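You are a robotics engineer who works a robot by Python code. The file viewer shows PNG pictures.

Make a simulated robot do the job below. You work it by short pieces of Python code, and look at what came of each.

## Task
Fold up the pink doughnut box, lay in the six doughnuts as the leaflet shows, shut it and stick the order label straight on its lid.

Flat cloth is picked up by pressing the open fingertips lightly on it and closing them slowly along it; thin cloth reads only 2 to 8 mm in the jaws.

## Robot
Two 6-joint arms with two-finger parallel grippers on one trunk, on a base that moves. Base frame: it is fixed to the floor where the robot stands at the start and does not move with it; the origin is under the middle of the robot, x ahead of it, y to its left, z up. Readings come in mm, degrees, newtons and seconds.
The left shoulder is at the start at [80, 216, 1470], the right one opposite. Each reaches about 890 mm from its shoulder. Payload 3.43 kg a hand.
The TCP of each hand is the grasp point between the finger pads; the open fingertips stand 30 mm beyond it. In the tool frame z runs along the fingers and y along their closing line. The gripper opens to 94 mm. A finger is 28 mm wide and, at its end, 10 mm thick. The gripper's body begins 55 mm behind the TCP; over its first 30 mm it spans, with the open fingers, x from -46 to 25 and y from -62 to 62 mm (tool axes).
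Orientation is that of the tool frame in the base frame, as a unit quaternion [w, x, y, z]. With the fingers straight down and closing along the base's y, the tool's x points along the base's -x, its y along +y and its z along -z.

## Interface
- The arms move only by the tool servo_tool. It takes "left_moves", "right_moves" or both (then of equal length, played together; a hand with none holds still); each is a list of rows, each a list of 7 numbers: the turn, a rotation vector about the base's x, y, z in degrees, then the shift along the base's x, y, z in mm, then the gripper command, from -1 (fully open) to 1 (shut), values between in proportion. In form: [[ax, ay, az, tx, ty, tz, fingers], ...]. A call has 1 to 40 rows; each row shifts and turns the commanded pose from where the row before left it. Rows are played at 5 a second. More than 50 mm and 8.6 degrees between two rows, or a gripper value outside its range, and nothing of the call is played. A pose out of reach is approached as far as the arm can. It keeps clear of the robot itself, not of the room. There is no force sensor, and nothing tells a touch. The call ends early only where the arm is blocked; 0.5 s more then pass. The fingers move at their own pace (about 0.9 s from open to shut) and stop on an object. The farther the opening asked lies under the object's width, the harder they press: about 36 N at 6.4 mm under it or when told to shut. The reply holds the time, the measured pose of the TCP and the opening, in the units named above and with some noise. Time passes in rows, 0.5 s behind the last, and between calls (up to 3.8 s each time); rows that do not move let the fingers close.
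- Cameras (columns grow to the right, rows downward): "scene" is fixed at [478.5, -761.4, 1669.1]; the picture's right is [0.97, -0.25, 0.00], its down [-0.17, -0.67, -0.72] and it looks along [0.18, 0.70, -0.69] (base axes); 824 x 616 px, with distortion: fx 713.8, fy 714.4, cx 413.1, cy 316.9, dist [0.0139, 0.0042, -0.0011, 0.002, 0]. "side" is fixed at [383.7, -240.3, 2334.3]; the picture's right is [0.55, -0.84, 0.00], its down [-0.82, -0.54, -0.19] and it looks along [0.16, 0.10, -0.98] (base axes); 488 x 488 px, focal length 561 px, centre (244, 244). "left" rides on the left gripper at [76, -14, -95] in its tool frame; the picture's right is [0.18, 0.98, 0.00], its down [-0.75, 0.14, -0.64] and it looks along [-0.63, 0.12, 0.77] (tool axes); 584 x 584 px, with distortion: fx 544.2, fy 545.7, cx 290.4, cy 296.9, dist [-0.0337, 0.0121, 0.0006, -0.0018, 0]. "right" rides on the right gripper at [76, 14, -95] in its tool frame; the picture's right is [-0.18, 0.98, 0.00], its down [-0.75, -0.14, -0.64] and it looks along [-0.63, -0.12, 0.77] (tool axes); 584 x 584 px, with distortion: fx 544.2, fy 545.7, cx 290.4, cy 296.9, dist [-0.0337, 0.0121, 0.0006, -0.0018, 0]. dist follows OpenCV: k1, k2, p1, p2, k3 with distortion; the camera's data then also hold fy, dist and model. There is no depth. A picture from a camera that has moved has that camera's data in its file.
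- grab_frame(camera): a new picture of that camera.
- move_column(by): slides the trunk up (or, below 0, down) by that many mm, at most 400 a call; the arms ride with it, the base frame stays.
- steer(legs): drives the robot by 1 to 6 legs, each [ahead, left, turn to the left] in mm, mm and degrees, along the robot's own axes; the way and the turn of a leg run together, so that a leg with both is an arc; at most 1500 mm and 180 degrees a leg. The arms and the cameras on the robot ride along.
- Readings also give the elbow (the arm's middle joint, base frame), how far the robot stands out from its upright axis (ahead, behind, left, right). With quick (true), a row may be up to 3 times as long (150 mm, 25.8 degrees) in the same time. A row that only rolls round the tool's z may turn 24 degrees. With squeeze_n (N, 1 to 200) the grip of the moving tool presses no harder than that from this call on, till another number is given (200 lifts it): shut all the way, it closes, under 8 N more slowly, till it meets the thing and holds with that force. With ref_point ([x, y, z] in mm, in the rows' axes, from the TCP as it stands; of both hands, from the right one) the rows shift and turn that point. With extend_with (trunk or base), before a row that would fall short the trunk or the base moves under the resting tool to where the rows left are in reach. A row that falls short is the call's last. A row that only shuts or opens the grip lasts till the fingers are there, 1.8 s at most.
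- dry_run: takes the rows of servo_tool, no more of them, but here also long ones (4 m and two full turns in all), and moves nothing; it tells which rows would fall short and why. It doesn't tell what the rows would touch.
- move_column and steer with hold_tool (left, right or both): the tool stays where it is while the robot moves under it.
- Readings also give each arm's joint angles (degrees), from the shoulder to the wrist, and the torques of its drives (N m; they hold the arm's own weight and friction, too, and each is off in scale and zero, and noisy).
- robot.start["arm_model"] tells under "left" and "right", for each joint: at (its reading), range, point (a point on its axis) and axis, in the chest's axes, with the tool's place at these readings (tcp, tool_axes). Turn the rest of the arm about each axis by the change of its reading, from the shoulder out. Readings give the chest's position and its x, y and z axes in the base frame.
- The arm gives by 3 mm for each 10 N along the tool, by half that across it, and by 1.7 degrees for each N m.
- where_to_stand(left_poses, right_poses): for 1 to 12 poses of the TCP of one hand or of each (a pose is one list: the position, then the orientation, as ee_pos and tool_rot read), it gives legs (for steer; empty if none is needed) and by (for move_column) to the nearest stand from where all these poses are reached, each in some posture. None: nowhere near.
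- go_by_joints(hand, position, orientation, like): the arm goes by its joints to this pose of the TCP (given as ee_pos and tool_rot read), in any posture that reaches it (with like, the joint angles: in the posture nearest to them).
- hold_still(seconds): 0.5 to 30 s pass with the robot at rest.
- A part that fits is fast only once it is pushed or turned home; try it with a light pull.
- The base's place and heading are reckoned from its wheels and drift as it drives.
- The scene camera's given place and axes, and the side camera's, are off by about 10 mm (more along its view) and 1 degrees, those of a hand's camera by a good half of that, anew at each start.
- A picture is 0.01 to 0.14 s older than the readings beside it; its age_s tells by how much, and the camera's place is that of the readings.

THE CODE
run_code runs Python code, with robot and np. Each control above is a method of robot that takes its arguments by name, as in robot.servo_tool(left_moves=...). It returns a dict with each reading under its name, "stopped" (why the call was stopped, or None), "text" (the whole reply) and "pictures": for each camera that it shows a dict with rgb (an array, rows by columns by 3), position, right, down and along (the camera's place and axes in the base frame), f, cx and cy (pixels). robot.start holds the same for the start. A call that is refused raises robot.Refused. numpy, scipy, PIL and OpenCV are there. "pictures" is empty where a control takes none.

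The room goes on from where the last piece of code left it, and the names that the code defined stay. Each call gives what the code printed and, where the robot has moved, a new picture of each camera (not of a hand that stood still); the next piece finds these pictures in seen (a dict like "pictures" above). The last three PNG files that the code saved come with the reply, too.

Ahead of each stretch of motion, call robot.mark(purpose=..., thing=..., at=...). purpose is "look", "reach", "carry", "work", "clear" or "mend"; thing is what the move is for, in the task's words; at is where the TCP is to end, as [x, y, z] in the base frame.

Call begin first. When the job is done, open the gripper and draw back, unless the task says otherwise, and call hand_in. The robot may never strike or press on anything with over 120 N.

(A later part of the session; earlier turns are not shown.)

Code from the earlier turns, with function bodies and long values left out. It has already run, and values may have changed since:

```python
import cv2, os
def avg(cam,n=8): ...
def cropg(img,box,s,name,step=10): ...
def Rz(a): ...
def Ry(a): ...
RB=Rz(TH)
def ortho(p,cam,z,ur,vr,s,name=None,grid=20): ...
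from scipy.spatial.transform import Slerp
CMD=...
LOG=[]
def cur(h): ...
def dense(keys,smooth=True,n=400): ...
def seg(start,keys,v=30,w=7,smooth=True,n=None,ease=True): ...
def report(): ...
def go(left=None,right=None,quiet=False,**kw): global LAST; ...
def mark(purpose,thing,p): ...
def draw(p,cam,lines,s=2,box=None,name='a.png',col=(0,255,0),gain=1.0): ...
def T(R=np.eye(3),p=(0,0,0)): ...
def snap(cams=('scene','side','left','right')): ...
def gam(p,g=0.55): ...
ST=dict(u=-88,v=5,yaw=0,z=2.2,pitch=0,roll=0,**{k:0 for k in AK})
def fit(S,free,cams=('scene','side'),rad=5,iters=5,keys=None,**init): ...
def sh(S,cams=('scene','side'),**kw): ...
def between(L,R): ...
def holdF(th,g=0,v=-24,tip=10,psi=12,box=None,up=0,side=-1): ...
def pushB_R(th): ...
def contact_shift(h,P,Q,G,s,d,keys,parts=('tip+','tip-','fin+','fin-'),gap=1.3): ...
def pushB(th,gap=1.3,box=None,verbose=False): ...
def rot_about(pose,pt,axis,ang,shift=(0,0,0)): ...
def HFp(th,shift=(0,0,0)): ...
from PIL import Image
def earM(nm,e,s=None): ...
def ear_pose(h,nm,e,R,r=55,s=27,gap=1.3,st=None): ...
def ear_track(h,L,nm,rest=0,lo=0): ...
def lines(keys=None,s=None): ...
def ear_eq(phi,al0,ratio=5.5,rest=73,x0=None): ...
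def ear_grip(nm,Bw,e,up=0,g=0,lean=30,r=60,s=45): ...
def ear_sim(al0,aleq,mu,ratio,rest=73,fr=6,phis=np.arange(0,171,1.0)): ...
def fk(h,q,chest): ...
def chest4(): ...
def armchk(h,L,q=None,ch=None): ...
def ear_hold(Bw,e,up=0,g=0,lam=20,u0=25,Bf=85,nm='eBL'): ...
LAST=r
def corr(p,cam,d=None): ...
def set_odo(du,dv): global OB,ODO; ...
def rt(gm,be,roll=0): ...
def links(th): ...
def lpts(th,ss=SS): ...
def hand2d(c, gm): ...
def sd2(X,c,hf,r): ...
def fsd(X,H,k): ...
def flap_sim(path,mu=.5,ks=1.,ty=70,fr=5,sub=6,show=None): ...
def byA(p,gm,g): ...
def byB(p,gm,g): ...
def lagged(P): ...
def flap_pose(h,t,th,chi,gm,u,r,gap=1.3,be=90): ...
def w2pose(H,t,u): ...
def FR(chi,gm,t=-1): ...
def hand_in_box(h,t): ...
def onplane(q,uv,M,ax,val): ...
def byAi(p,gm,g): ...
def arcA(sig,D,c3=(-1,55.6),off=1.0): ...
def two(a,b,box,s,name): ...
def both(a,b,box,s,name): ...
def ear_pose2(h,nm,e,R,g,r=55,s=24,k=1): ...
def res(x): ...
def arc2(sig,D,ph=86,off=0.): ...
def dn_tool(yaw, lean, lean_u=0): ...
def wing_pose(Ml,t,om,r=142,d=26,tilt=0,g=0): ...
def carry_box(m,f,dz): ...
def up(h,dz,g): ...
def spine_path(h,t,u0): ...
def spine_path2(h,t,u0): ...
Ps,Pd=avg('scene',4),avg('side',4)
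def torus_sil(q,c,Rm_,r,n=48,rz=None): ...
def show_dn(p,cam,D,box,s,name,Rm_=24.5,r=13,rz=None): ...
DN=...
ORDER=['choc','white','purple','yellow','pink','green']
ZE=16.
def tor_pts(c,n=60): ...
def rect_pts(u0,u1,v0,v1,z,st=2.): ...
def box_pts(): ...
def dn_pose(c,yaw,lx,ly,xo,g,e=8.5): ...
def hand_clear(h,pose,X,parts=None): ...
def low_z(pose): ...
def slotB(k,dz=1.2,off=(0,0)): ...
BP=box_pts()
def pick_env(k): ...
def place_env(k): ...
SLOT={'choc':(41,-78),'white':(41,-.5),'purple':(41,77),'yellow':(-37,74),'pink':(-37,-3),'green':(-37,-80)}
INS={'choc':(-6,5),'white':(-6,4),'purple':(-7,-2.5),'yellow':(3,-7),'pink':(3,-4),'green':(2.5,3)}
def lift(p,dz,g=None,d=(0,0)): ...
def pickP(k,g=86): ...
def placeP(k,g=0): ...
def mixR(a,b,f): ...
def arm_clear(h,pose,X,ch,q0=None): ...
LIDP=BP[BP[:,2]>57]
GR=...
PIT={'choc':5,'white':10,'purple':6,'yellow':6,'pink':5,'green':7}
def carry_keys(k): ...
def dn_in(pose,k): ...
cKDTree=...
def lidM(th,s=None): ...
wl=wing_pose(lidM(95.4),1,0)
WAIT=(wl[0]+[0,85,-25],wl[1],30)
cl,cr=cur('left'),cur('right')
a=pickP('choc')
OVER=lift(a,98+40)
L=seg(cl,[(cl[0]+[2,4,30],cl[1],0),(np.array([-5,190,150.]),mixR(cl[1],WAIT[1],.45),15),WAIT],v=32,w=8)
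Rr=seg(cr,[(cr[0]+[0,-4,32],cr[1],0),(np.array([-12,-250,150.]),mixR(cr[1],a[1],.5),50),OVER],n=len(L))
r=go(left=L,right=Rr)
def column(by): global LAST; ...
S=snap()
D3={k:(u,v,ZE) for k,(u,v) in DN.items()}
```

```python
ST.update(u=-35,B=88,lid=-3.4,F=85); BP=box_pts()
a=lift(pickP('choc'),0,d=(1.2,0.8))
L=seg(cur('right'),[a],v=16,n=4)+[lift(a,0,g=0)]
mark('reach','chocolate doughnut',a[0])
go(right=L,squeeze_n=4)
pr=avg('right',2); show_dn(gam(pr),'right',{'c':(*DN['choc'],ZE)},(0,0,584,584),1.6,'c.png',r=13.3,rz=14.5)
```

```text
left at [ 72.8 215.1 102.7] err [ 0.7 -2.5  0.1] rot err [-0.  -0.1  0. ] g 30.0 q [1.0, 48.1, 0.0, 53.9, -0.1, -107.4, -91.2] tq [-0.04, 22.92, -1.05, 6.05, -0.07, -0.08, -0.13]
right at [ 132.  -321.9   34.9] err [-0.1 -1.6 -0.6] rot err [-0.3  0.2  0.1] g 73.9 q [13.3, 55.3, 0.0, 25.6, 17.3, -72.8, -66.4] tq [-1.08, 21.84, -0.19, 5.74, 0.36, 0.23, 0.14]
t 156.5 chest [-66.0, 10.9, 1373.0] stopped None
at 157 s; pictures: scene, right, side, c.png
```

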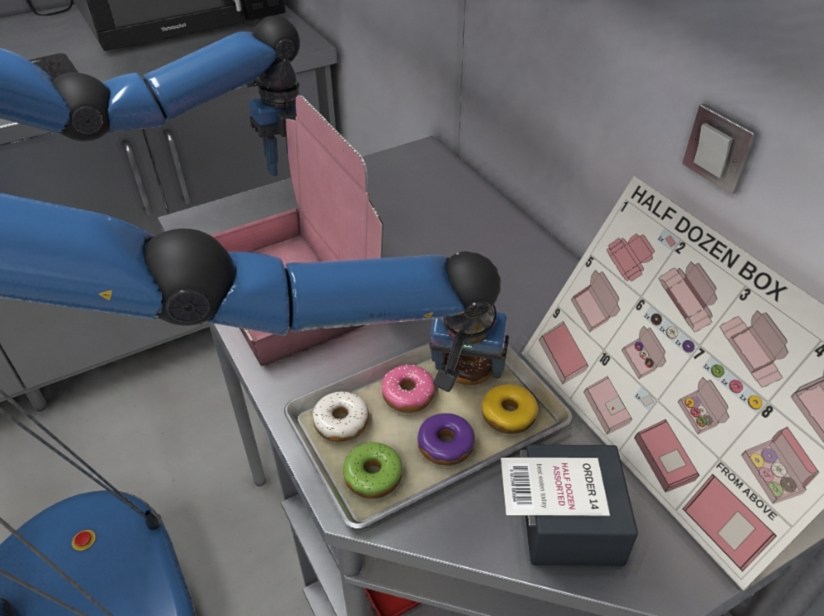

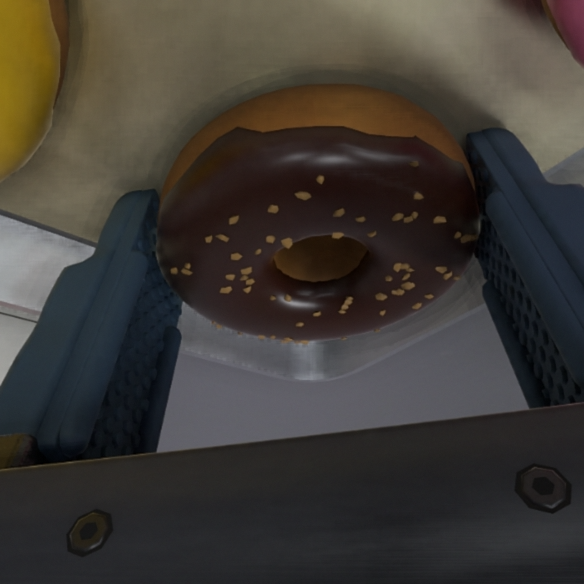

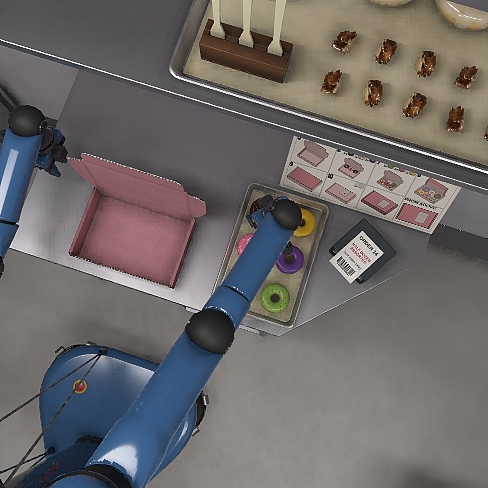

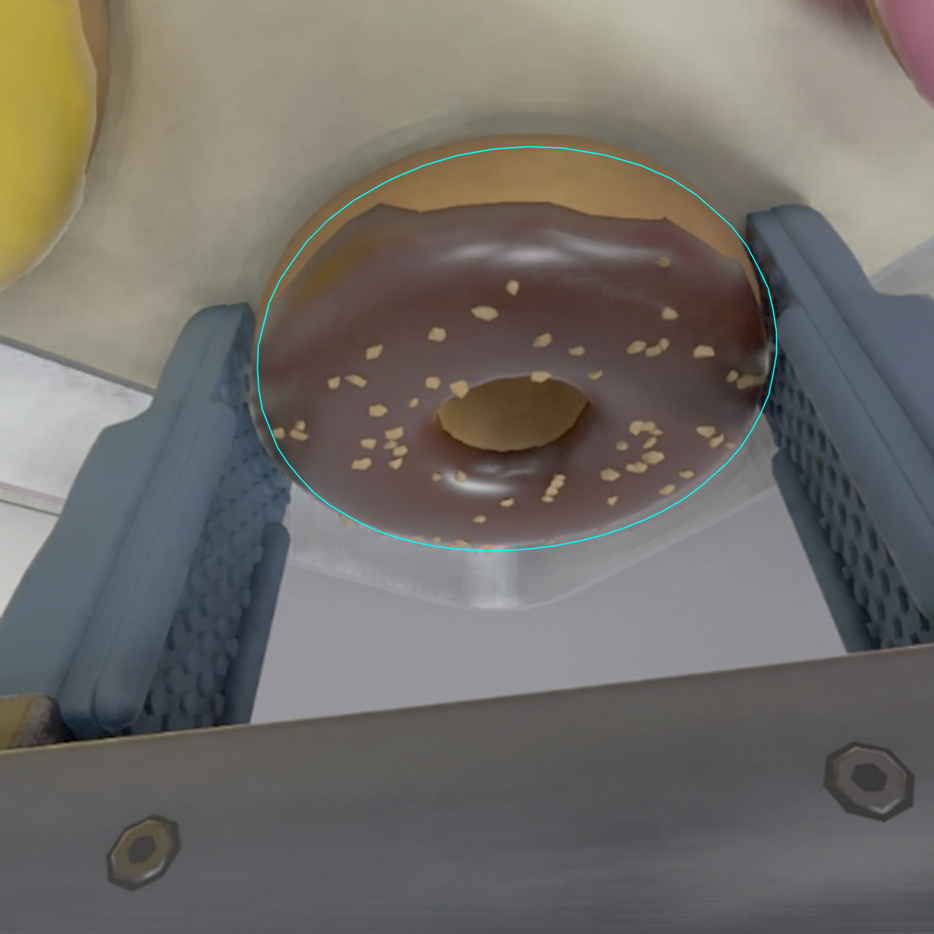

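```python
a,K=carry_keys('choc')
L=seg(cur('right'),K[:5],v=38,w=8.2)
E=np.concatenate([pick_env('choc'),place_env('choc')])
print(len(L),armchk('right',L)[:,0].min(),[round(hand_clear('right',(p,R,75),E)) for p,R,g in L])
mark('carry','chocolate doughnut',K[-1][0])
go(right=L)
pr=avg('right',2); draw(gam(pr),'right',lines(['base','B','F','lid','iR','iL','sR','wR']),s=1.8,name='c.png')
```

```text
15 9.666100289029657 [18, 31, 36, 37, 25, 24, 37, 36, 25, 23, 31, 18, 16, 13, 13]
left at [ 72.8 214.9 102.6] err [ 0.7 -2.7  0. ] rot err [-0.  -0.1  0. ] g 30.0 q [1.0, 48.1, 0.0, 53.9, -0.1, -107.4, -91.2] tq [-0.03, 22.93, -1.02, 6.08, -0.08, -0.09, -0.13]
right at [ -9.  -86.9  75.8] err [-2.3 -1.9 -0.9] rot err [ 0.1 -0.1 -0. ] g 34.0 q [-21.9, 26.2, 0.0, 86.1, -18.0, -103.7, 61.3] tq [-1.62, 16.38, -0.08, 5.6, -0.36, 0.28, 0.09]
t 160.4 chest [-65.8, 10.7, 1373.0] stopped None
at 161 s; pictures: scene, right, side, c.png
```

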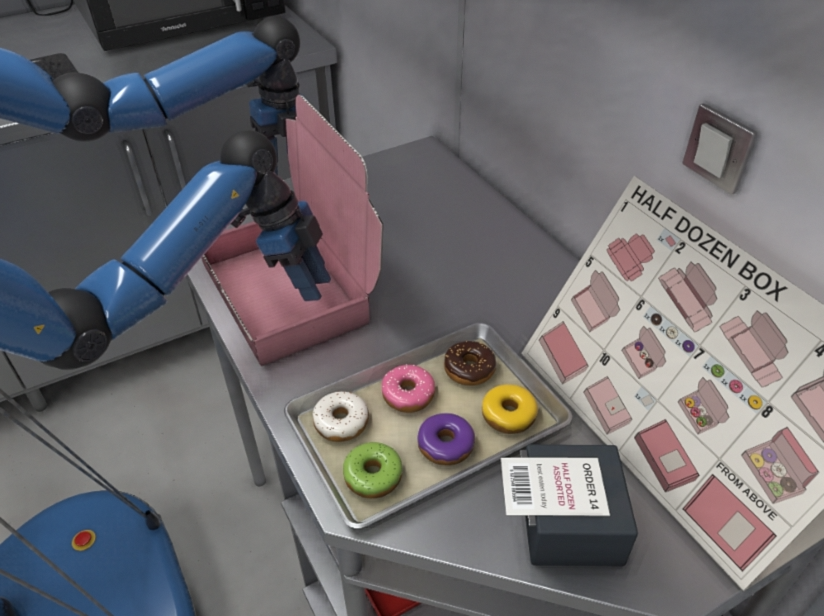

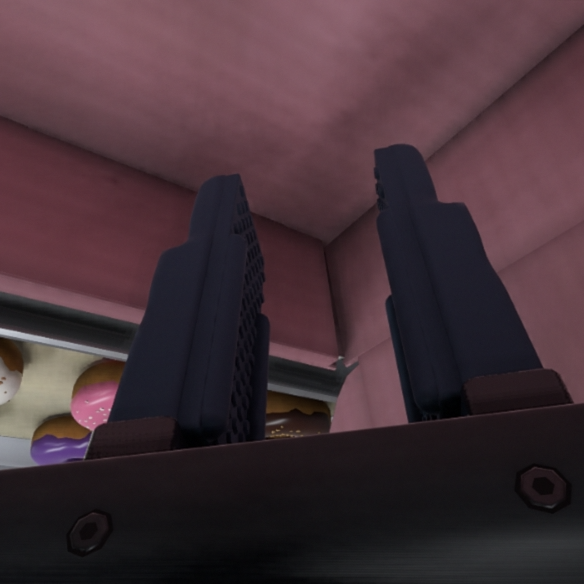

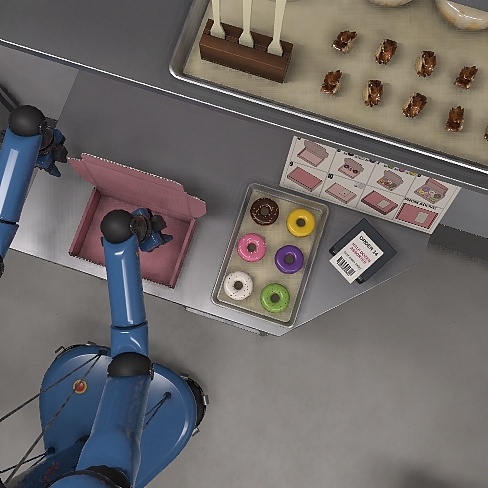

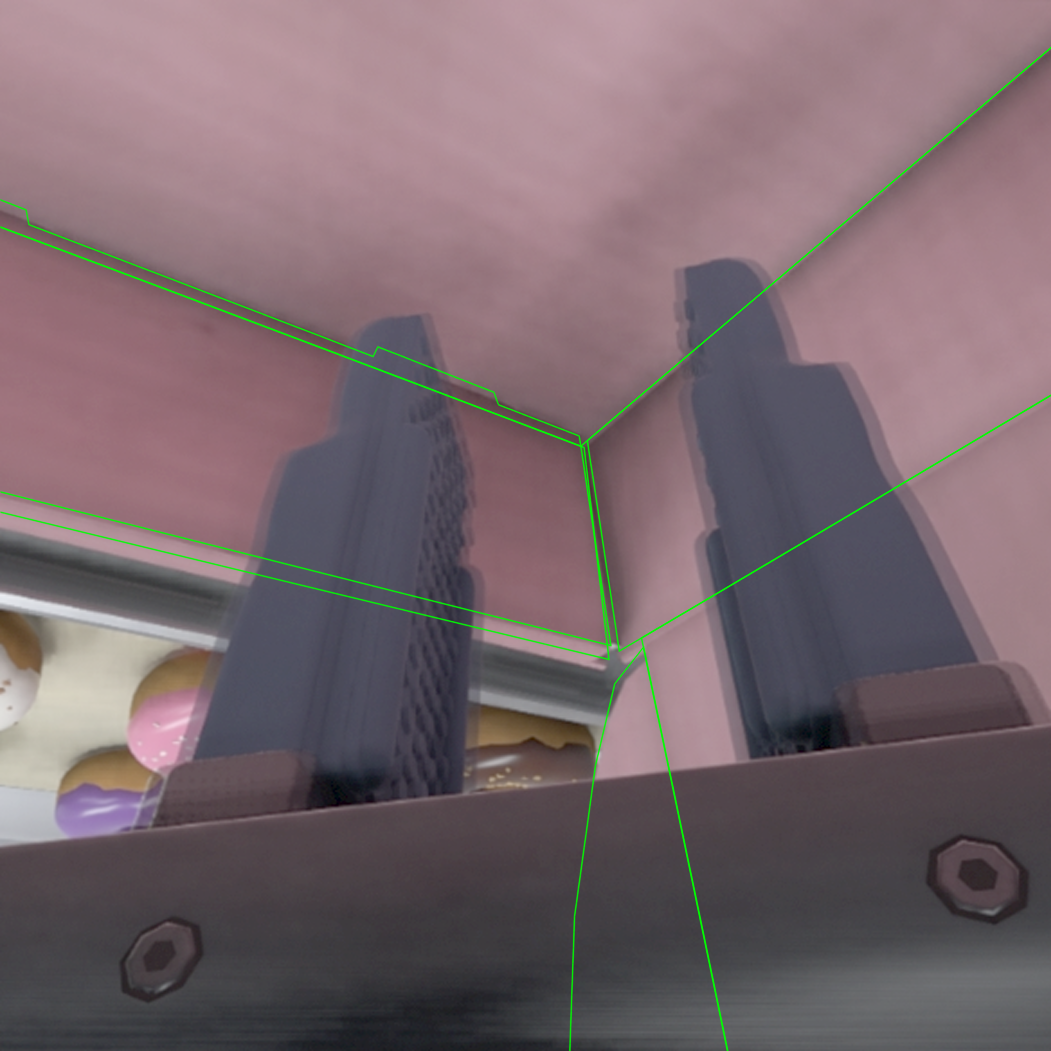

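```python
Ps2,Pd2=avg('scene',3),avg('side',3)
D3={k:(u,v,ZE) for k,(u,v) in DN.items()}
i1=ortho(gam(Ps,.8),'scene',24,(85,200),(-370,-255),4.5); i2=ortho(gam(Ps2,.8),'scene',24,(85,200),(-370,-255),4.5)
i3=ortho(gam(Pd,.8),'side',18,(85,200),(-370,-255),4.5); i4=ortho(gam(Pd2,.8),'side',18,(85,200),(-370,-255),4.5)
Image.fromarray(np.vstack([np.hstack([i1,i2]),np.hstack([i3,i4])])).save('a.png')
print(LOG[-1]['text'][:600]); print(LOG[-2]['text'][:400])
```

```text
t: 160.4
left_ee_pos: [525.0, 405.2, 982.6]
left_tool_rot: [-0.028, 0.607, 0.793, -0.037]
left_gripper_width: 30.0
left_joint angles: [1.0, 48.1, 0.0, 53.9, -0.1, -107.4, -91.2]
left_joint torques: [-0.03, 22.93, -1.02, 6.08, -0.08, -0.09, -0.13]
left_elbow: [237.4, 320.9, 1159.5]
right_ee_pos: [525.1, 92.5, 955.8]
right_tool_rot: [0.16, 0.254, 0.953, -0.041]
right_gripper_width: 34.0
right_joint angles: [-21.9, 26.2, 0.0, 86.1, -18.0, -103.7, 61.3]
right_joint torques: [-1.62, 16.38, -0.08, 5.6, -0.36, 0.28, 0.09]
right_elbow: [222.6, -61.9, 1063.5]
right joints allow a turn about the tool's 
t: 156.5
left_ee_pos: [524.9, 405.4, 982.7]
left_tool_rot: [-0.028, 0.607, 0.793, -0.037]
left_gripper_width: 30.0
left_joint angles: [1.0, 48.1, 0.0, 53.9, -0.1, -107.4, -91.2]
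left_joint torques: [-0.04, 22.92, -1.05, 6.05, -0.07, -0.08, -0.13]
left_elbow: [237.4, 320.9, 1159.5]
right_ee_pos: [722.8, -97.3, 914.9]
right_tool_rot: [0.137, -0.525, 0.835, 0.086]
right_gripper_width: 73.9
right_join
at 162 s; pictures: a.png
```

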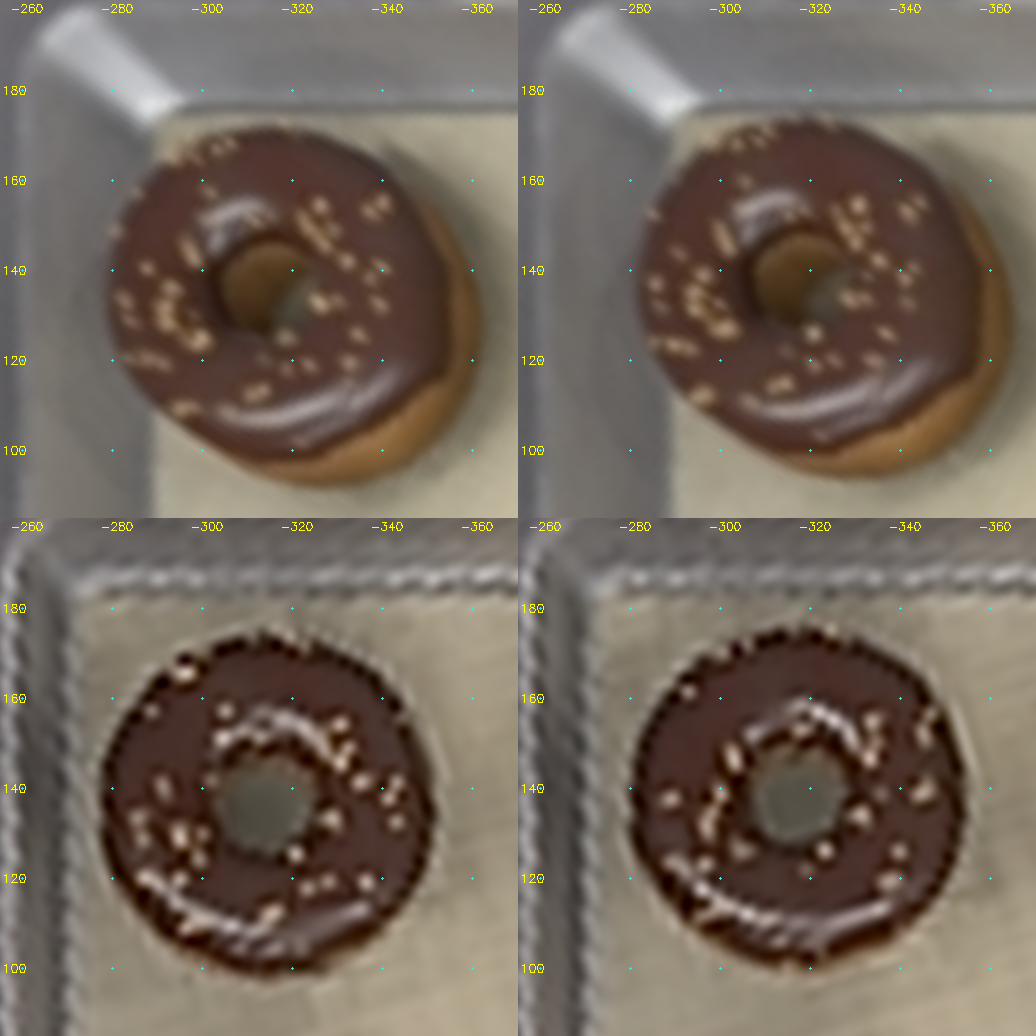

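```python
DN['choc']=(138.7,-316.8); GR['choc']=(47,-45,0,17,-0.5); SLOT['choc']=(40,-77)
def approach_keys(k,frm,g=86):
    a=pickP(k,g); c=frm
    mid=np.array([min(c[0][0]-12,(a[0][0]+c[0][0])/2),-215,118.])
    if k=='choc': mid[0]=-12
    f=np.linalg.norm((mid-c[0])[:2]); f/=f+np.linalg.norm((a[0]-mid)[:2]); pt=PIT[k]
    up_=(np.array([c[0][0]-4,c[0][1]-8,106.]),Ry(-pt*.5)@c[1],c[2])
    return [up_,(mid,Ry(-pt)@mixR(c[1],a[1],f),g),(a[0]*.75+mid*.25+[0,0,36],Ry(-pt*.6)@mixR(c[1],a[1],f+(1-f)*.8),g),lift(a,34),a]
c=cur('right'); c=(c[0],c[1],86)
K=approach_keys('choc',c); a=K[-1]
L=seg(c,K[:-1],v=40,w=8.2,ease=False); L+=seg(L[-1],[a],n=3,ease=False)[:2]+[lift(a,3),a]
E=np.concatenate([pick_env('choc'),place_env('choc')])
r=armchk('right',L); print(len(L),r[:,0].min(),r[:,2].max(),r[-1,5],[round(hand_clear('right',p,E)) for p in L],low_z(a))
print(np.round(np.array([p[0] for p in L])))
```

```text
17 8.529318491463584 3.779478717575636e-05 22.106050626151077 [17, 21, 26, 31, 29, 35, 42, 32, 23, 27, 41, 33, 27, 18, 12, 7, 6] 3.924391560557254
[[ -11.  -95.  107.]
 [ -11. -115.  112.]
 [ -12. -141.  115.]
 [ -12. -169.  117.]
 [ -12. -196.  118.]
 [ -12. -217.  118.]
 [  -4. -233.  117.]
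 [  13. -248.  114.]
 [  36. -261.  109.]
 [  61. -274.  103.]
 [  86. -287.   97.]
 [ 109. -303.   87.]
 [ 134. -322.   70.]
 [ 134. -322.   59.]
 [ 134. -322.   48.]
 [ 134. -322.   39.]
 [ 134. -322.   36.]]
at 162 s; pictures: none, as the robot has not moved
```

```python
def flow(start,keys,v=42,w=8.2,a0=10,a1=4,v0=4,v1=2):
    ks=[start]
    for k in keys:
        k=list(k)+[None]*(3-len(k)); ks.append([ks[-1][i] if k[i] is None else k[i] for i in range(3)])
    P,R,G=dense(ks,True); ds=np.linalg.norm(np.diff(P,axis=0),axis=1); dr=np.degrees((R[1:]*R[:-1].inv()).magnitude())
    d=np.maximum(ds,dr*v/w)+1e-9; s=np.cumsum(d)-d/2; S_=d.sum()
    sp=np.minimum(v,np.minimum(np.sqrt(v0**2+2*a0*s),np.sqrt(v1**2+2*a1*(S_-s)))); t=np.r_[0,np.cumsum(d/sp)]; N=int(np.ceil(t[-1]))
    ii=np.arange(len(t)); idx=np.interp(np.arange(1,N+1)/N*t[-1],t,ii); Rr=Slerp(ii,R)(np.clip(idx,0,ii[-1])).as_matrix()
    return [(np.array([np.interp(x,ii,P[:,j]) for j in range(3)]),Rr[i],np.interp(x,ii,G)) for i,x in enumerate(idx)]
L=flow(c,K)
print(len(L),[round(hand_clear('right',p,E)) for p in L]); print(np.round(np.array([p[0] for p in L[-8:]])))
mark('mend','chocolate doughnut',a[0])
go(right=L+[lift(a,0,g=0)],squeeze_n=10)
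p1=avg('right',1)
mark('carry','chocolate doughnut',placeP('choc')[0])
go(right=[lift(a,3,g=0),lift(a,10,g=0),lift(a,18,g=0)])
p2=avg('right',1); two(p1,p2,(60,40,540,420),1.3,'c.png')
```

```text
20 [9, 16, 19, 23, 28, 30, 31, 39, 37, 26, 24, 31, 41, 35, 34, 30, 18, 12, 8, 6]
[[  90. -290.   95.]
 [ 107. -302.   90.]
 [ 124. -315.   83.]
 [ 134. -321.   73.]
 [ 134. -322.   60.]
 [ 134. -322.   48.]
 [ 134. -322.   40.]
 [ 134. -322.   36.]]
left at [ 72.9 214.9 102.6] err [ 0.8 -2.7  0. ] rot err [-0.  -0.1  0. ] g 30.0 q [1.0, 48.1, 0.0, 53.9, -0.1, -107.4, -91.2] tq [0.04, 22.82, -0.93, 6.05, -0.07, -0.06, -0.14]
right at [ 133.7 -323.4   37. ] err [-0.4 -1.6  0.6] rot err [-0.1  0.1  0.2] g 72.9 q [12.9, 56.4, 0.0, 24.0, 15.4, -72.5, -63.7] tq [-1.58, 21.64, -0.25, 5.23, 0.4, 0.2, 0.11]
t 167.7 chest [-65.7, 10.7, 1373.0] stopped None
left at [ 73.1 215.  102.4] err [ 1.  -2.6 -0.2] rot err [-0.  -0.1  0. ] g 30.0 q [1.0, 48.1, 0.0, 53.9, -0.1, -107.4, -91.2] tq [-0.08, 22.8, -0.94, 6.12, -0.07, -0.1, -0.14]
right at [ 134.6 -322.    53.9] err [ 0.6 -0.2 -0.5] rot err [0.  0.1 0.3] g 72.9 q [12.8, 54.2, 0.0, 31.8, 15.0, -77.8, -62.1] tq [-0.67, 21.66, -0.51, 6.17, 0.43, 0.13, 0.14]
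t 168.8 chest [-65.5, 10.9, 1373.0] stopped None
at 169 s; pictures: scene, right, side, c.png
```

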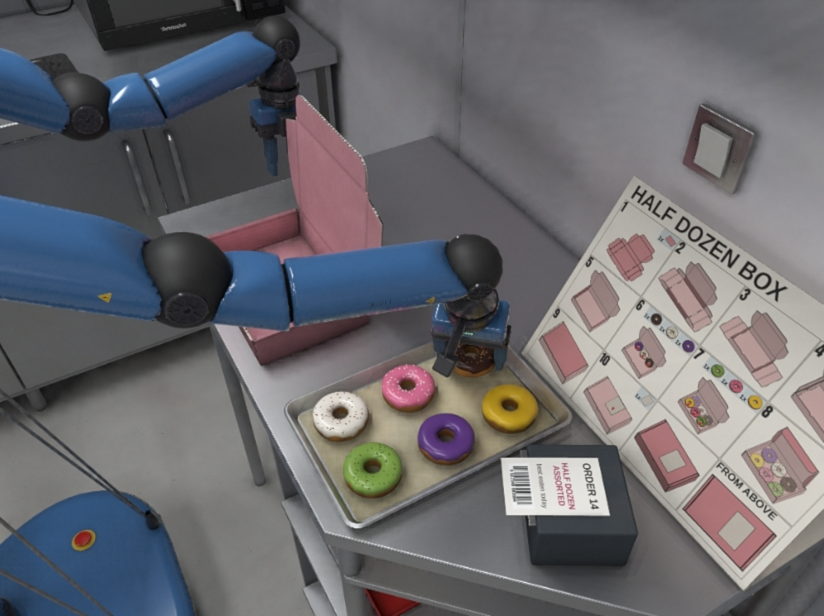

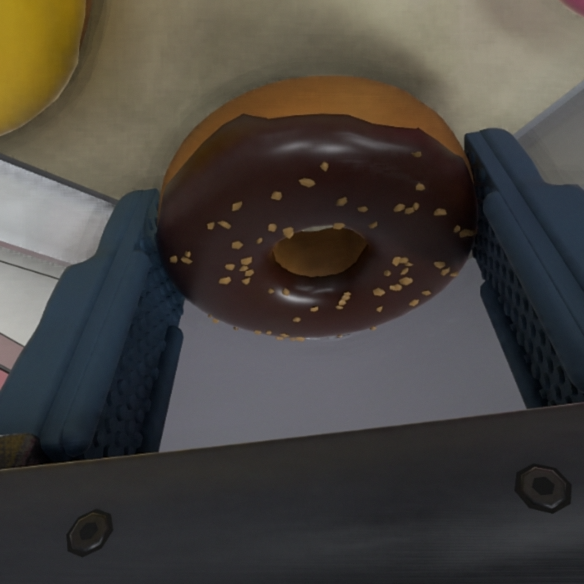

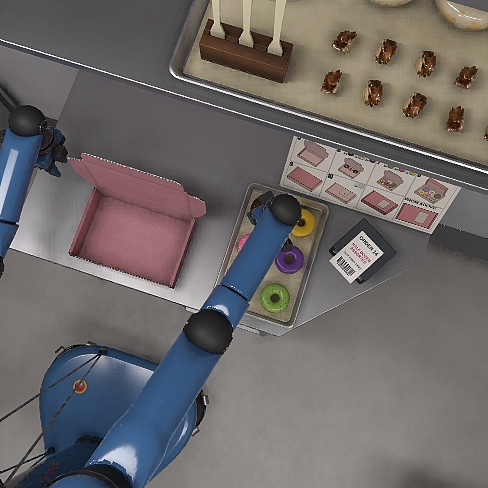

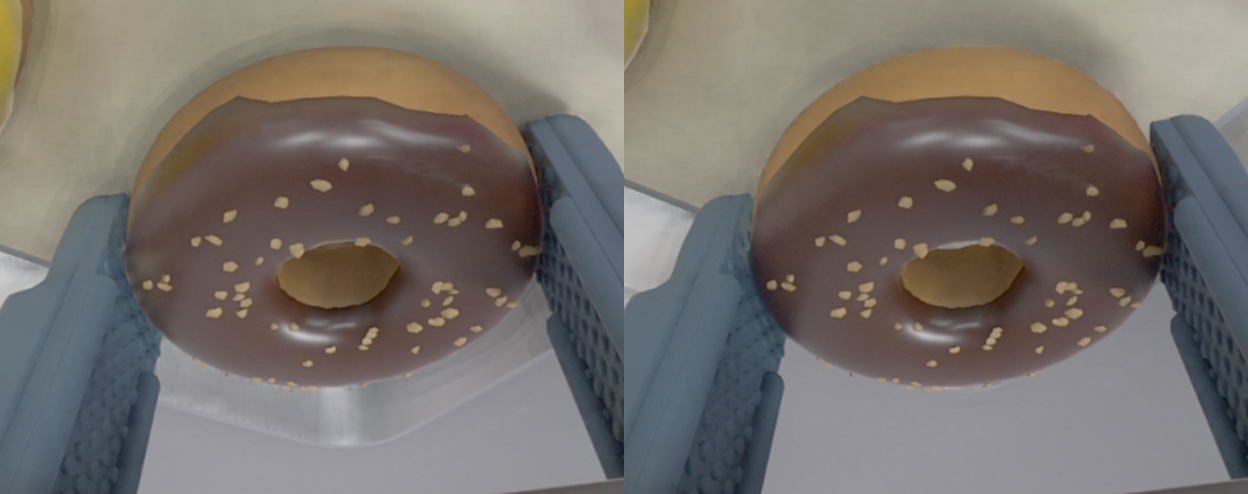

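```python
a,K=carry_keys('choc')
L=flow(cur('right'),[lift(K[0],12)]+K[1:],v=40,a1=3)
print(len(L),armchk('right',L)[:,0].min(),[round(hand_clear('right',(p,R,73),E)) for p,R,g in L])
mark('carry','chocolate doughnut',K[-1][0])
go(right=L)
pr=avg('right',1); draw(gam(pr),'right',lines(['base','B','F','lid','iR','iL','sR','wR']),s=1.6,name='c.png')
```

```text
22 8.4522115793567 [24, 35, 40, 40, 36, 24, 26, 39, 35, 25, 24, 31, 24, 16, 18, 17, 13, 12, 12, 9, 7, 6]
left at [ 73.  215.1 102.5] err [ 0.9 -2.5 -0.1] rot err [-0.  -0.1  0. ] g 30.0 q [1.0, 48.1, 0.0, 53.9, -0.1, -107.4, -91.2] tq [0.01, 22.92, -0.91, 6.05, -0.09, -0.07, -0.13]
right at [ -0.6 -92.6  37.4] err [-0.6 -1.7 -0.2] rot err [ 0.2 -0.1  0.2] g 72.9 q [-20.2, 26.1, 0.0, 79.8, -15.4, -98.2, 61.8] tq [-0.86, 16.59, -0.3, 6.28, -0.15, 0.26, 0.07]
t 173.4 chest [-65.6, 10.9, 1373.0] stopped None
at 173 s; pictures: scene, right, side, c.png
```

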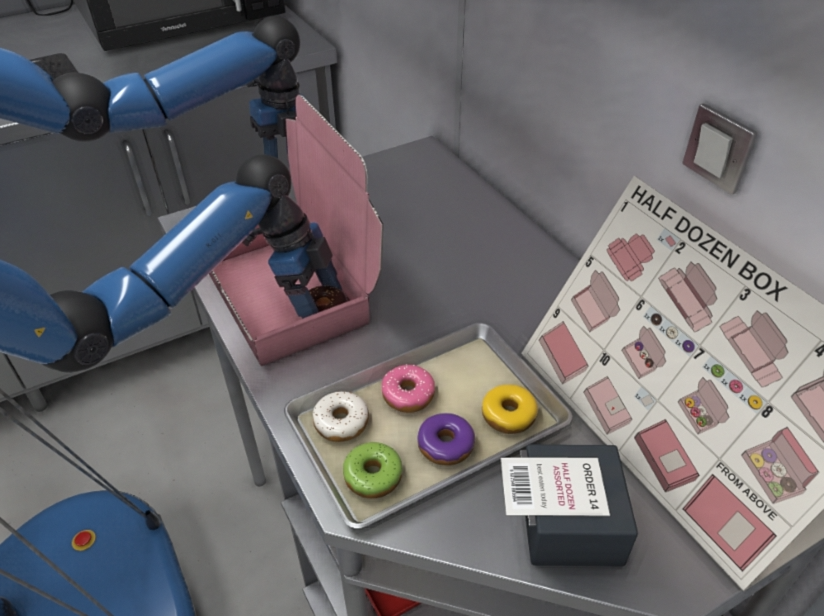

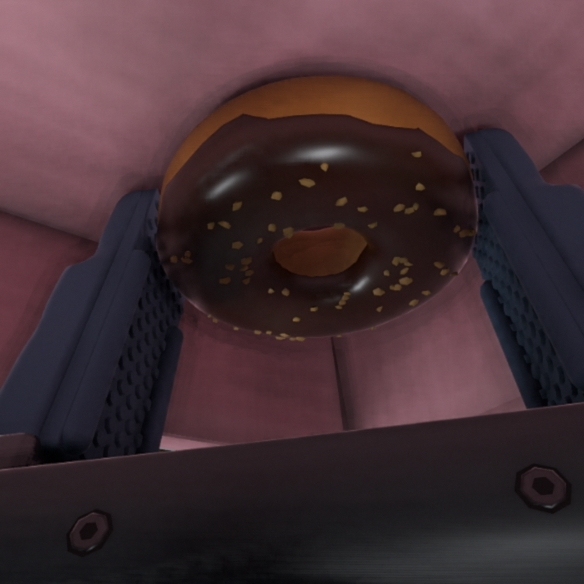

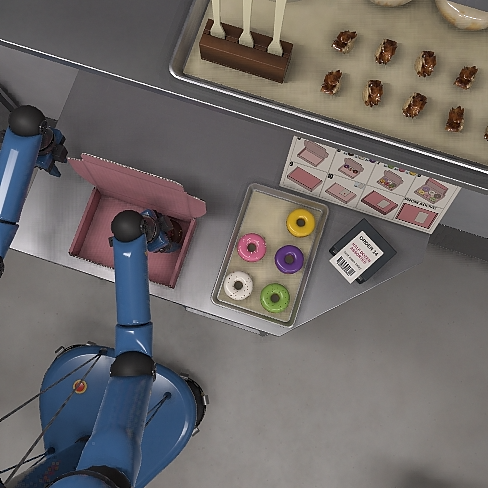

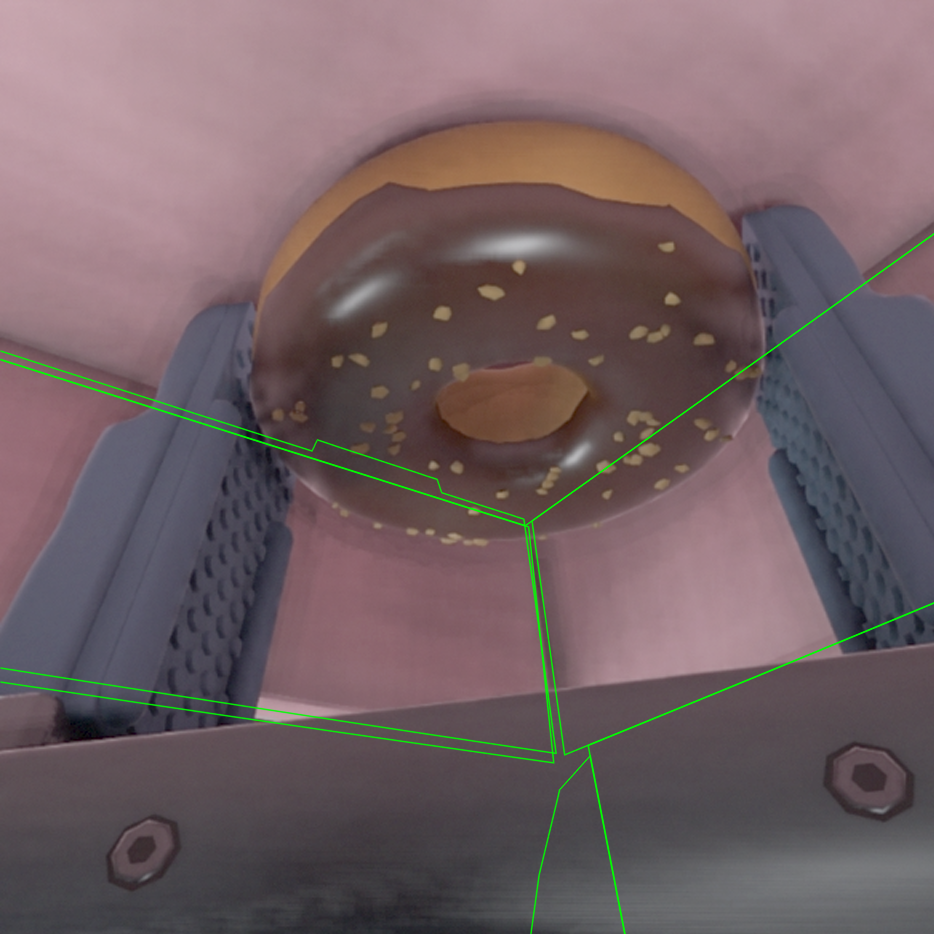

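```python
CMD['right'][0]=CMD['right'][0]+RB@np.array([-.4,-1.4,0]); CMD['left'][0]=CMD['left'][0]+RB@np.array([.8,-2.2,0])
GR['white']=(50,46,0,17,0); GR['purple']=(53,47,0,17,-1)
SLOT.update(choc=(39.5,-78.5),white=(40,-1),purple=(40.5,76.5))
def release_and_fetch(prev,k,gr=80,g=86,dry=False):
    c=cur('right'); c=(c[0],c[1],gr); io=np.array(INS[prev],float)
    K=approach_keys(k,c,g); K[0]=(K[0][0]+[io[0],io[1]+4,0],K[0][1],gr); K=[lift(c,22),lift(c,46,d=io*.5)]+K
    L=flow(c,K); a=K[-1]; L=[(p,R,gr if (i<len(L)//2 and p[2]<100 and p[1]>-200) else g) for i,(p,R,_) in enumerate(L)]
    E=np.concatenate([pick_env(k),place_env(k)]); r=armchk('right',L)
    print(len(L),'margin %.1f err %.1f'%(r[:,0].min(),r[:,2].max()),[round(hand_clear('right',p,E)) for p in L],'low %.1f'%low_z(a))
    if dry: return L
    assert r[:,0].min()>2 and r[:,2].max()<.5
    n=next(i for i,p in enumerate(L) if p[2]==g)
    mark('clear',NAME[prev],L[n][0]); go(right=[c],quiet=True)
    mark('reach',NAME[k],a[0]); return go(right=L+[lift(a,0,g=0)])
NAME={'choc':'chocolate doughnut','white':'white doughnut','purple':'purple doughnut','yellow':'yellow doughnut','pink':'pink doughnut','green':'green doughnut'}
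L=release_and_fetch('choc','white',dry=True); print(np.round(np.array([[*p[0],p[2]] for p in L])))
```

```text
21 margin 5.2 err 0.0 [2, 5, 13, 20, 20, 30, 47, 34, 29, 35, 47, 58, 56, 43, 35, 33, 25, 14, 9, 5, 3] low 4.1
[[  -0.  -92.   47.   80.]
 [  -1.  -92.   66.   80.]
 [  -6.  -90.   94.   80.]
 [ -13.  -94.  108.   86.]
 [ -18. -106.  112.   86.]
 [ -22. -125.  114.   86.]
 [ -25. -149.  116.   86.]
 [ -28. -174.  117.   86.]
 [ -32. -198.  118.   86.]
 [ -37. -218.  118.   86.]
 [ -42. -236.  116.   86.]
 [ -48. -253.  111.   86.]
 [ -54. -268.  104.   86.]
 [ -59. -281.   98.   86.]
 [ -63. -293.   92.   86.]
 [ -68. -308.   84.   86.]
 [ -71. -316.   75.   86.]
 [ -72. -317.   61.   86.]
 [ -72. -317.   49.   86.]
 [ -72. -317.   41.   86.]
 [ -72. -317.   37.   86.]]
at 173 s; pictures: none, as the robot has not moved
```

```python
r=release_and_fetch('choc','white')
pr=avg('right',1); show_dn(gam(pr),'right',{'c':(*DN['white'],ZE)},(0,0,584,584),1.2,'c.png',r=13.,rz=14.5)
def show_box(name='b.png'):
    p=robot.grab_frame(camera='side')['pictures']['side']
    q=corr(p,'side'); im=ortho(gam(p,.7),'side',20,(ST['u']-110,ST['u']+110),(ST['v']-150,ST['v']+150),3.5,grid=0)
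    for k in ORDER:
        c=slotB(k); cv2.circle(im,(int((ST['v']+150-c[1])*3.5),int((ST['u']+110-c[0])*3.5)),int(37.3*3.5),(0,255,255),1,cv2.LINE_AA)
    Image.fromarray(im).save(name)
show_box()
```

```text
21 margin 5.2 err 0.0 [2, 5, 13, 20, 20, 30, 47, 34, 29, 35, 47, 58, 56, 43, 35, 33, 25, 14, 9, 5, 3] low 4.1
left at [ 73.  215.  102.6] err [ 0.1 -0.4  0. ] rot err [-0.  -0.1  0. ] g 30.0 q [1.0, 48.1, 0.0, 53.9, -0.1, -107.4, -91.2] tq [0.02, 22.79, -0.92, 6.03, -0.08, -0.08, -0.16]
right at [ -72.6 -316.6   36.7] err [-1.   0.3  0.1] rot err [-0.2  0.4 -0.1] g 75.2 q [18.3, 14.1, 0.0, 97.8, 16.2, -105.1, -63.1] tq [-1.1, 13.07, -0.42, 5.93, 0.41, 0.14, 0.11]
t 180.1 chest [-65.7, 10.8, 1373.0] stopped None
at 180 s; pictures: scene, right, side, c.png, b.png
```

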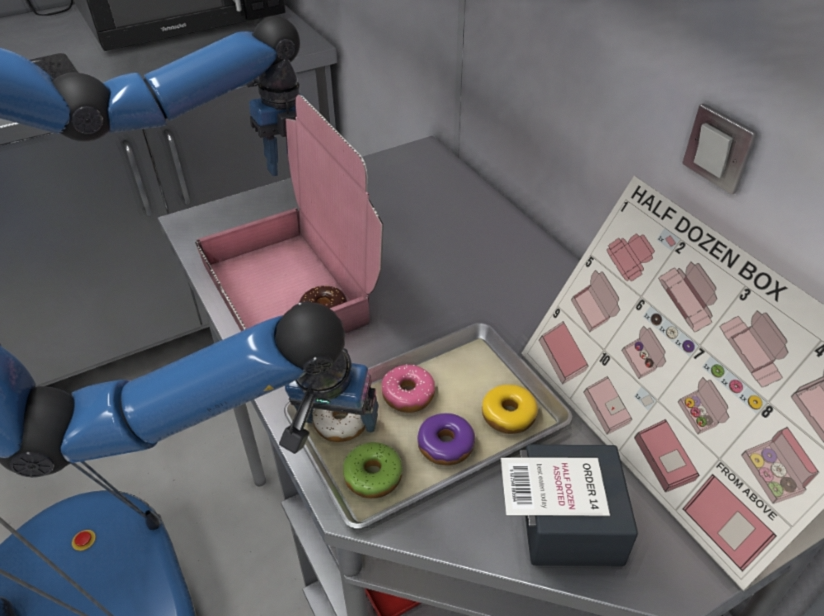

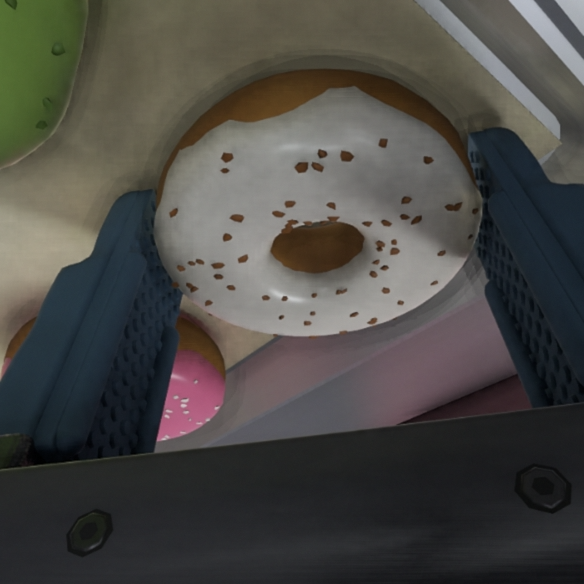

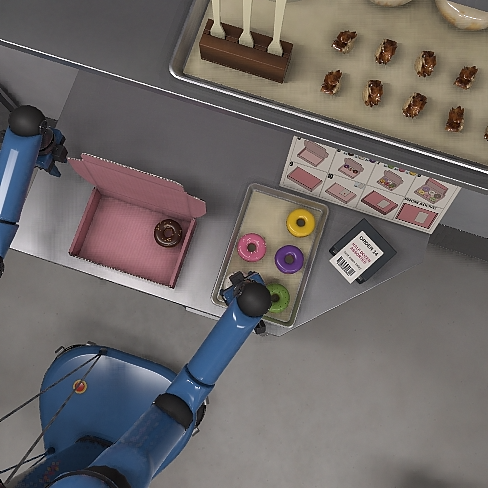

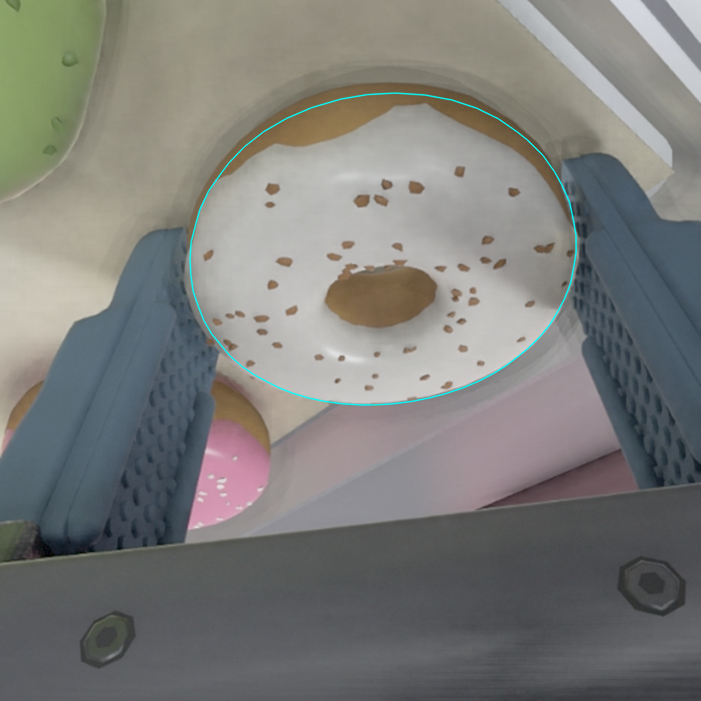

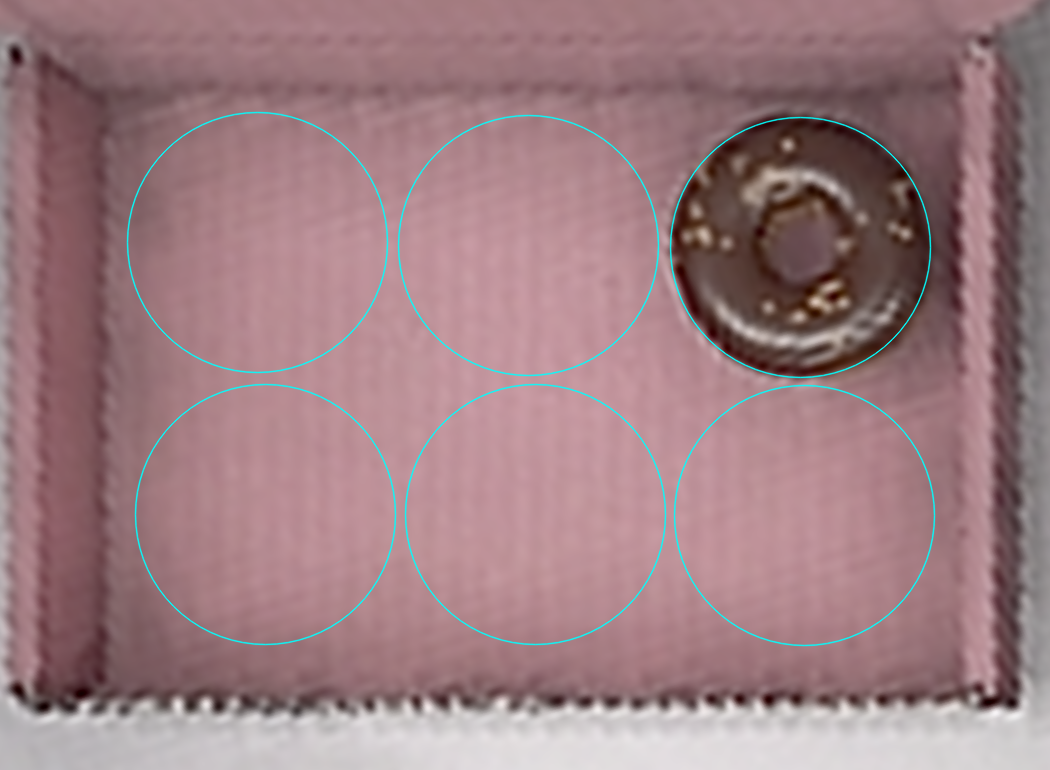

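```python
PL0=avg('scene',10)
src=np.float32([[635,177],[824,300],[742,587],[524,355]])
img=PL0['rgb']
cropg(gam(PL0,.9)['rgb'],(600,290,824,530),5,'a.png')
cropg(gam(avg('side',6),.9)['rgb'],(275,130,470,235),6.5,'b.png')
```

```text
at 180 s; pictures: a.png, b.png
```

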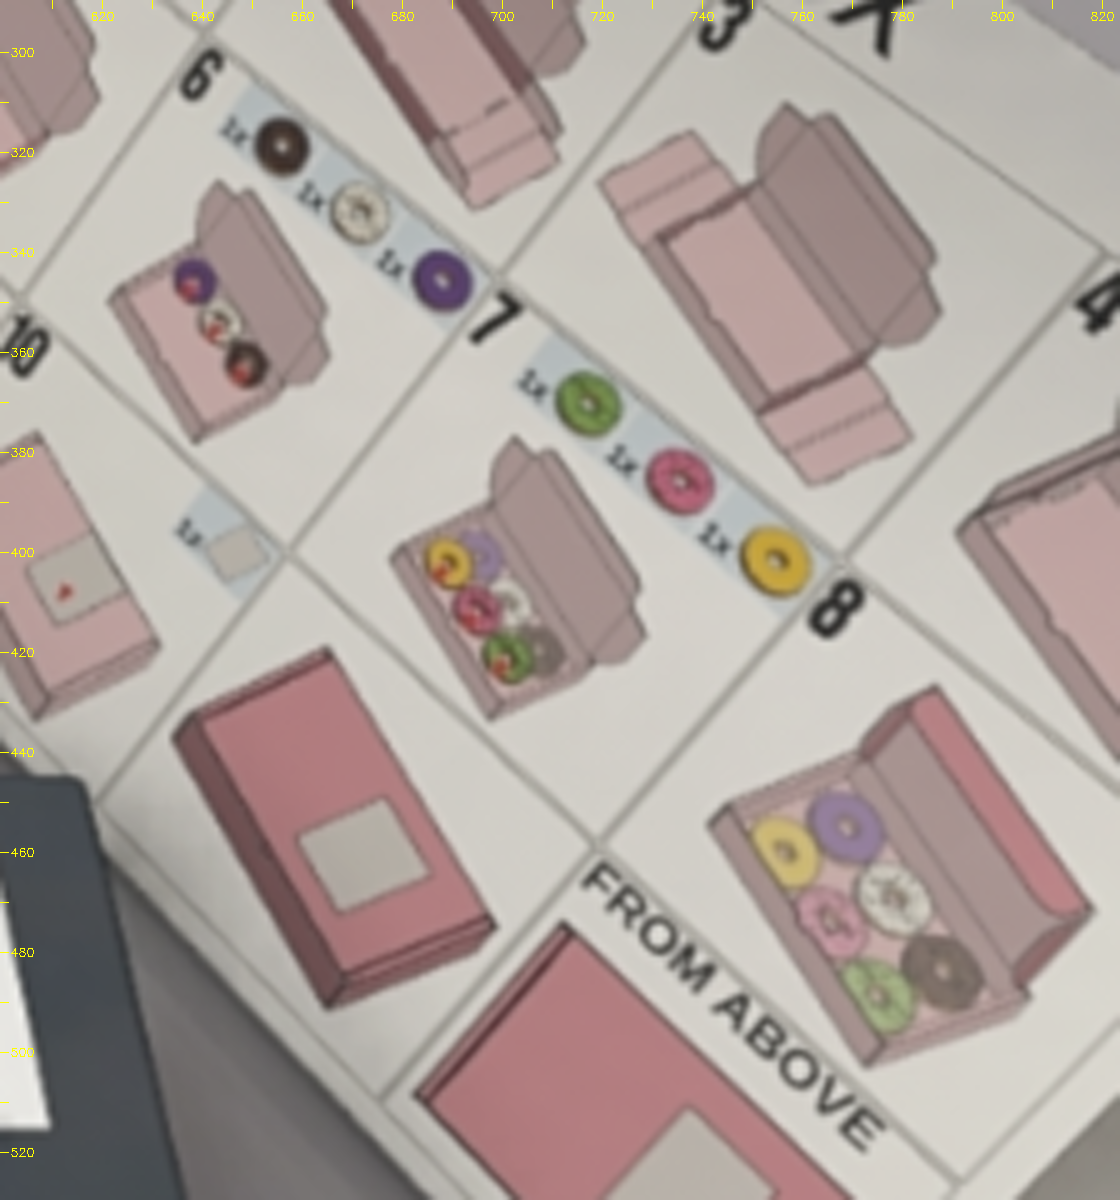

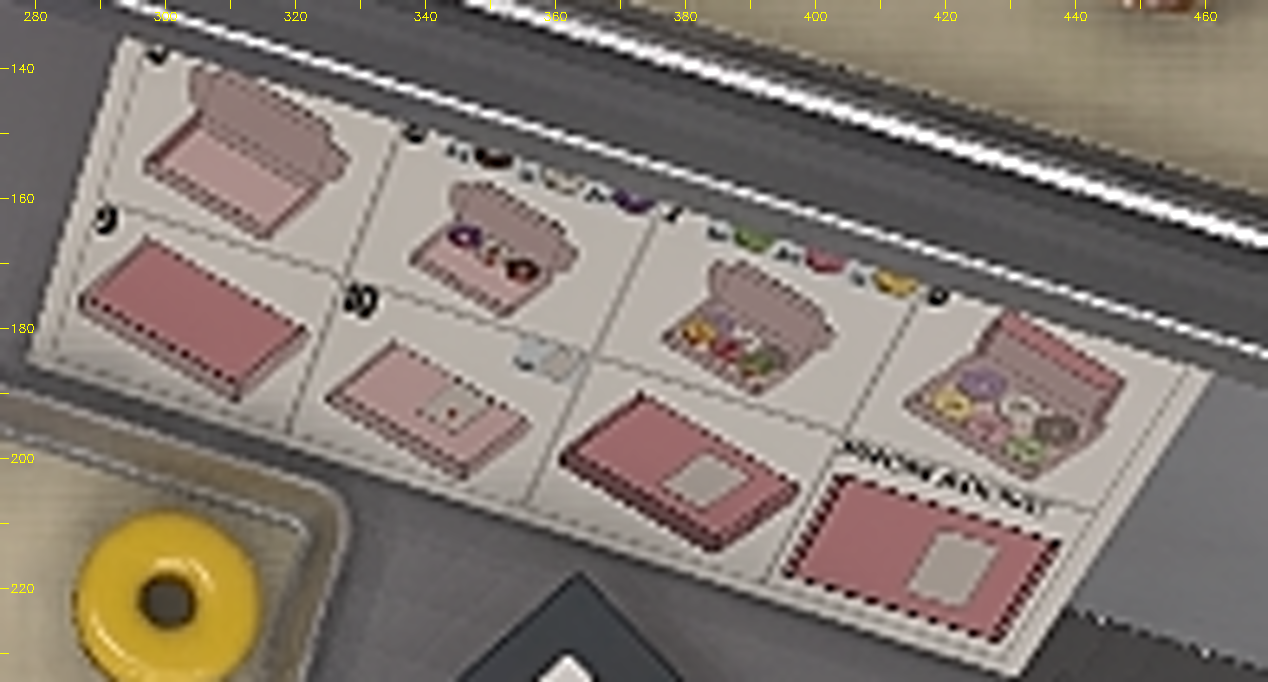

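```python
def carry(k,dry=False):
    a,K=carry_keys(k); L=flow(cur('right'),K,v=40,a0=6,v0=2,a1=3); E=np.concatenate([pick_env(k),place_env(k)]); r=armchk('right',L); tr=cKDTree(E)
    print(len(L),'margin %.1f err %.1f'%(r[:,0].min(),r[:,2].max()),[round(hand_clear('right',(p,R,75),E)) for p,R,g in L],[round(tr.query(dn_in(p,k))[0].min()) for p in L])
    if dry: return L
    assert r[:,0].min()>2 and r[:,2].max()<.5
    mark('carry',NAME[k],K[-1][0]); return go(right=L)
r=carry('white')
pr=avg('right',1); draw(gam(pr),'right',lines(['base','B','F','lid','iR','iL']),s=1.4,name='c.png')
```

```text
20 margin 8.7 err 0.0 [8, 13, 22, 32, 40, 57, 37, 19, 28, 25, 25, 22, 19, 16, 12, 11, 9, 6, 5, 4] [11, 16, 24, 33, 43, 51, 41, 22, 20, 22, 32, 29, 26, 23, 18, 16, 10, 5, 3, 2]
left at [ 73.  215.1 102.5] err [ 0.1 -0.3 -0.1] rot err [-0.  -0.1  0. ] g 30.0 q [1.0, 48.1, 0.0, 53.9, -0.1, -107.4, -91.2] tq [-0.03, 22.91, -1.02, 5.98, -0.09, -0.08, -0.15]
right at [  0.8 -24.5  38. ] err [ 0.1 -0.3  0.2] rot err [-0.   0.  -0.1] g 75.2 q [-18.3, 25.6, 0.0, 80.8, 7.9, -91.2, -26.4] tq [-1.11, 16.68, -0.18, 5.85, 0.22, 0.44, 0.12]
t 184.6 chest [-65.7, 10.9, 1373.0] stopped None
at 185 s; pictures: scene, right, side, c.png
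```

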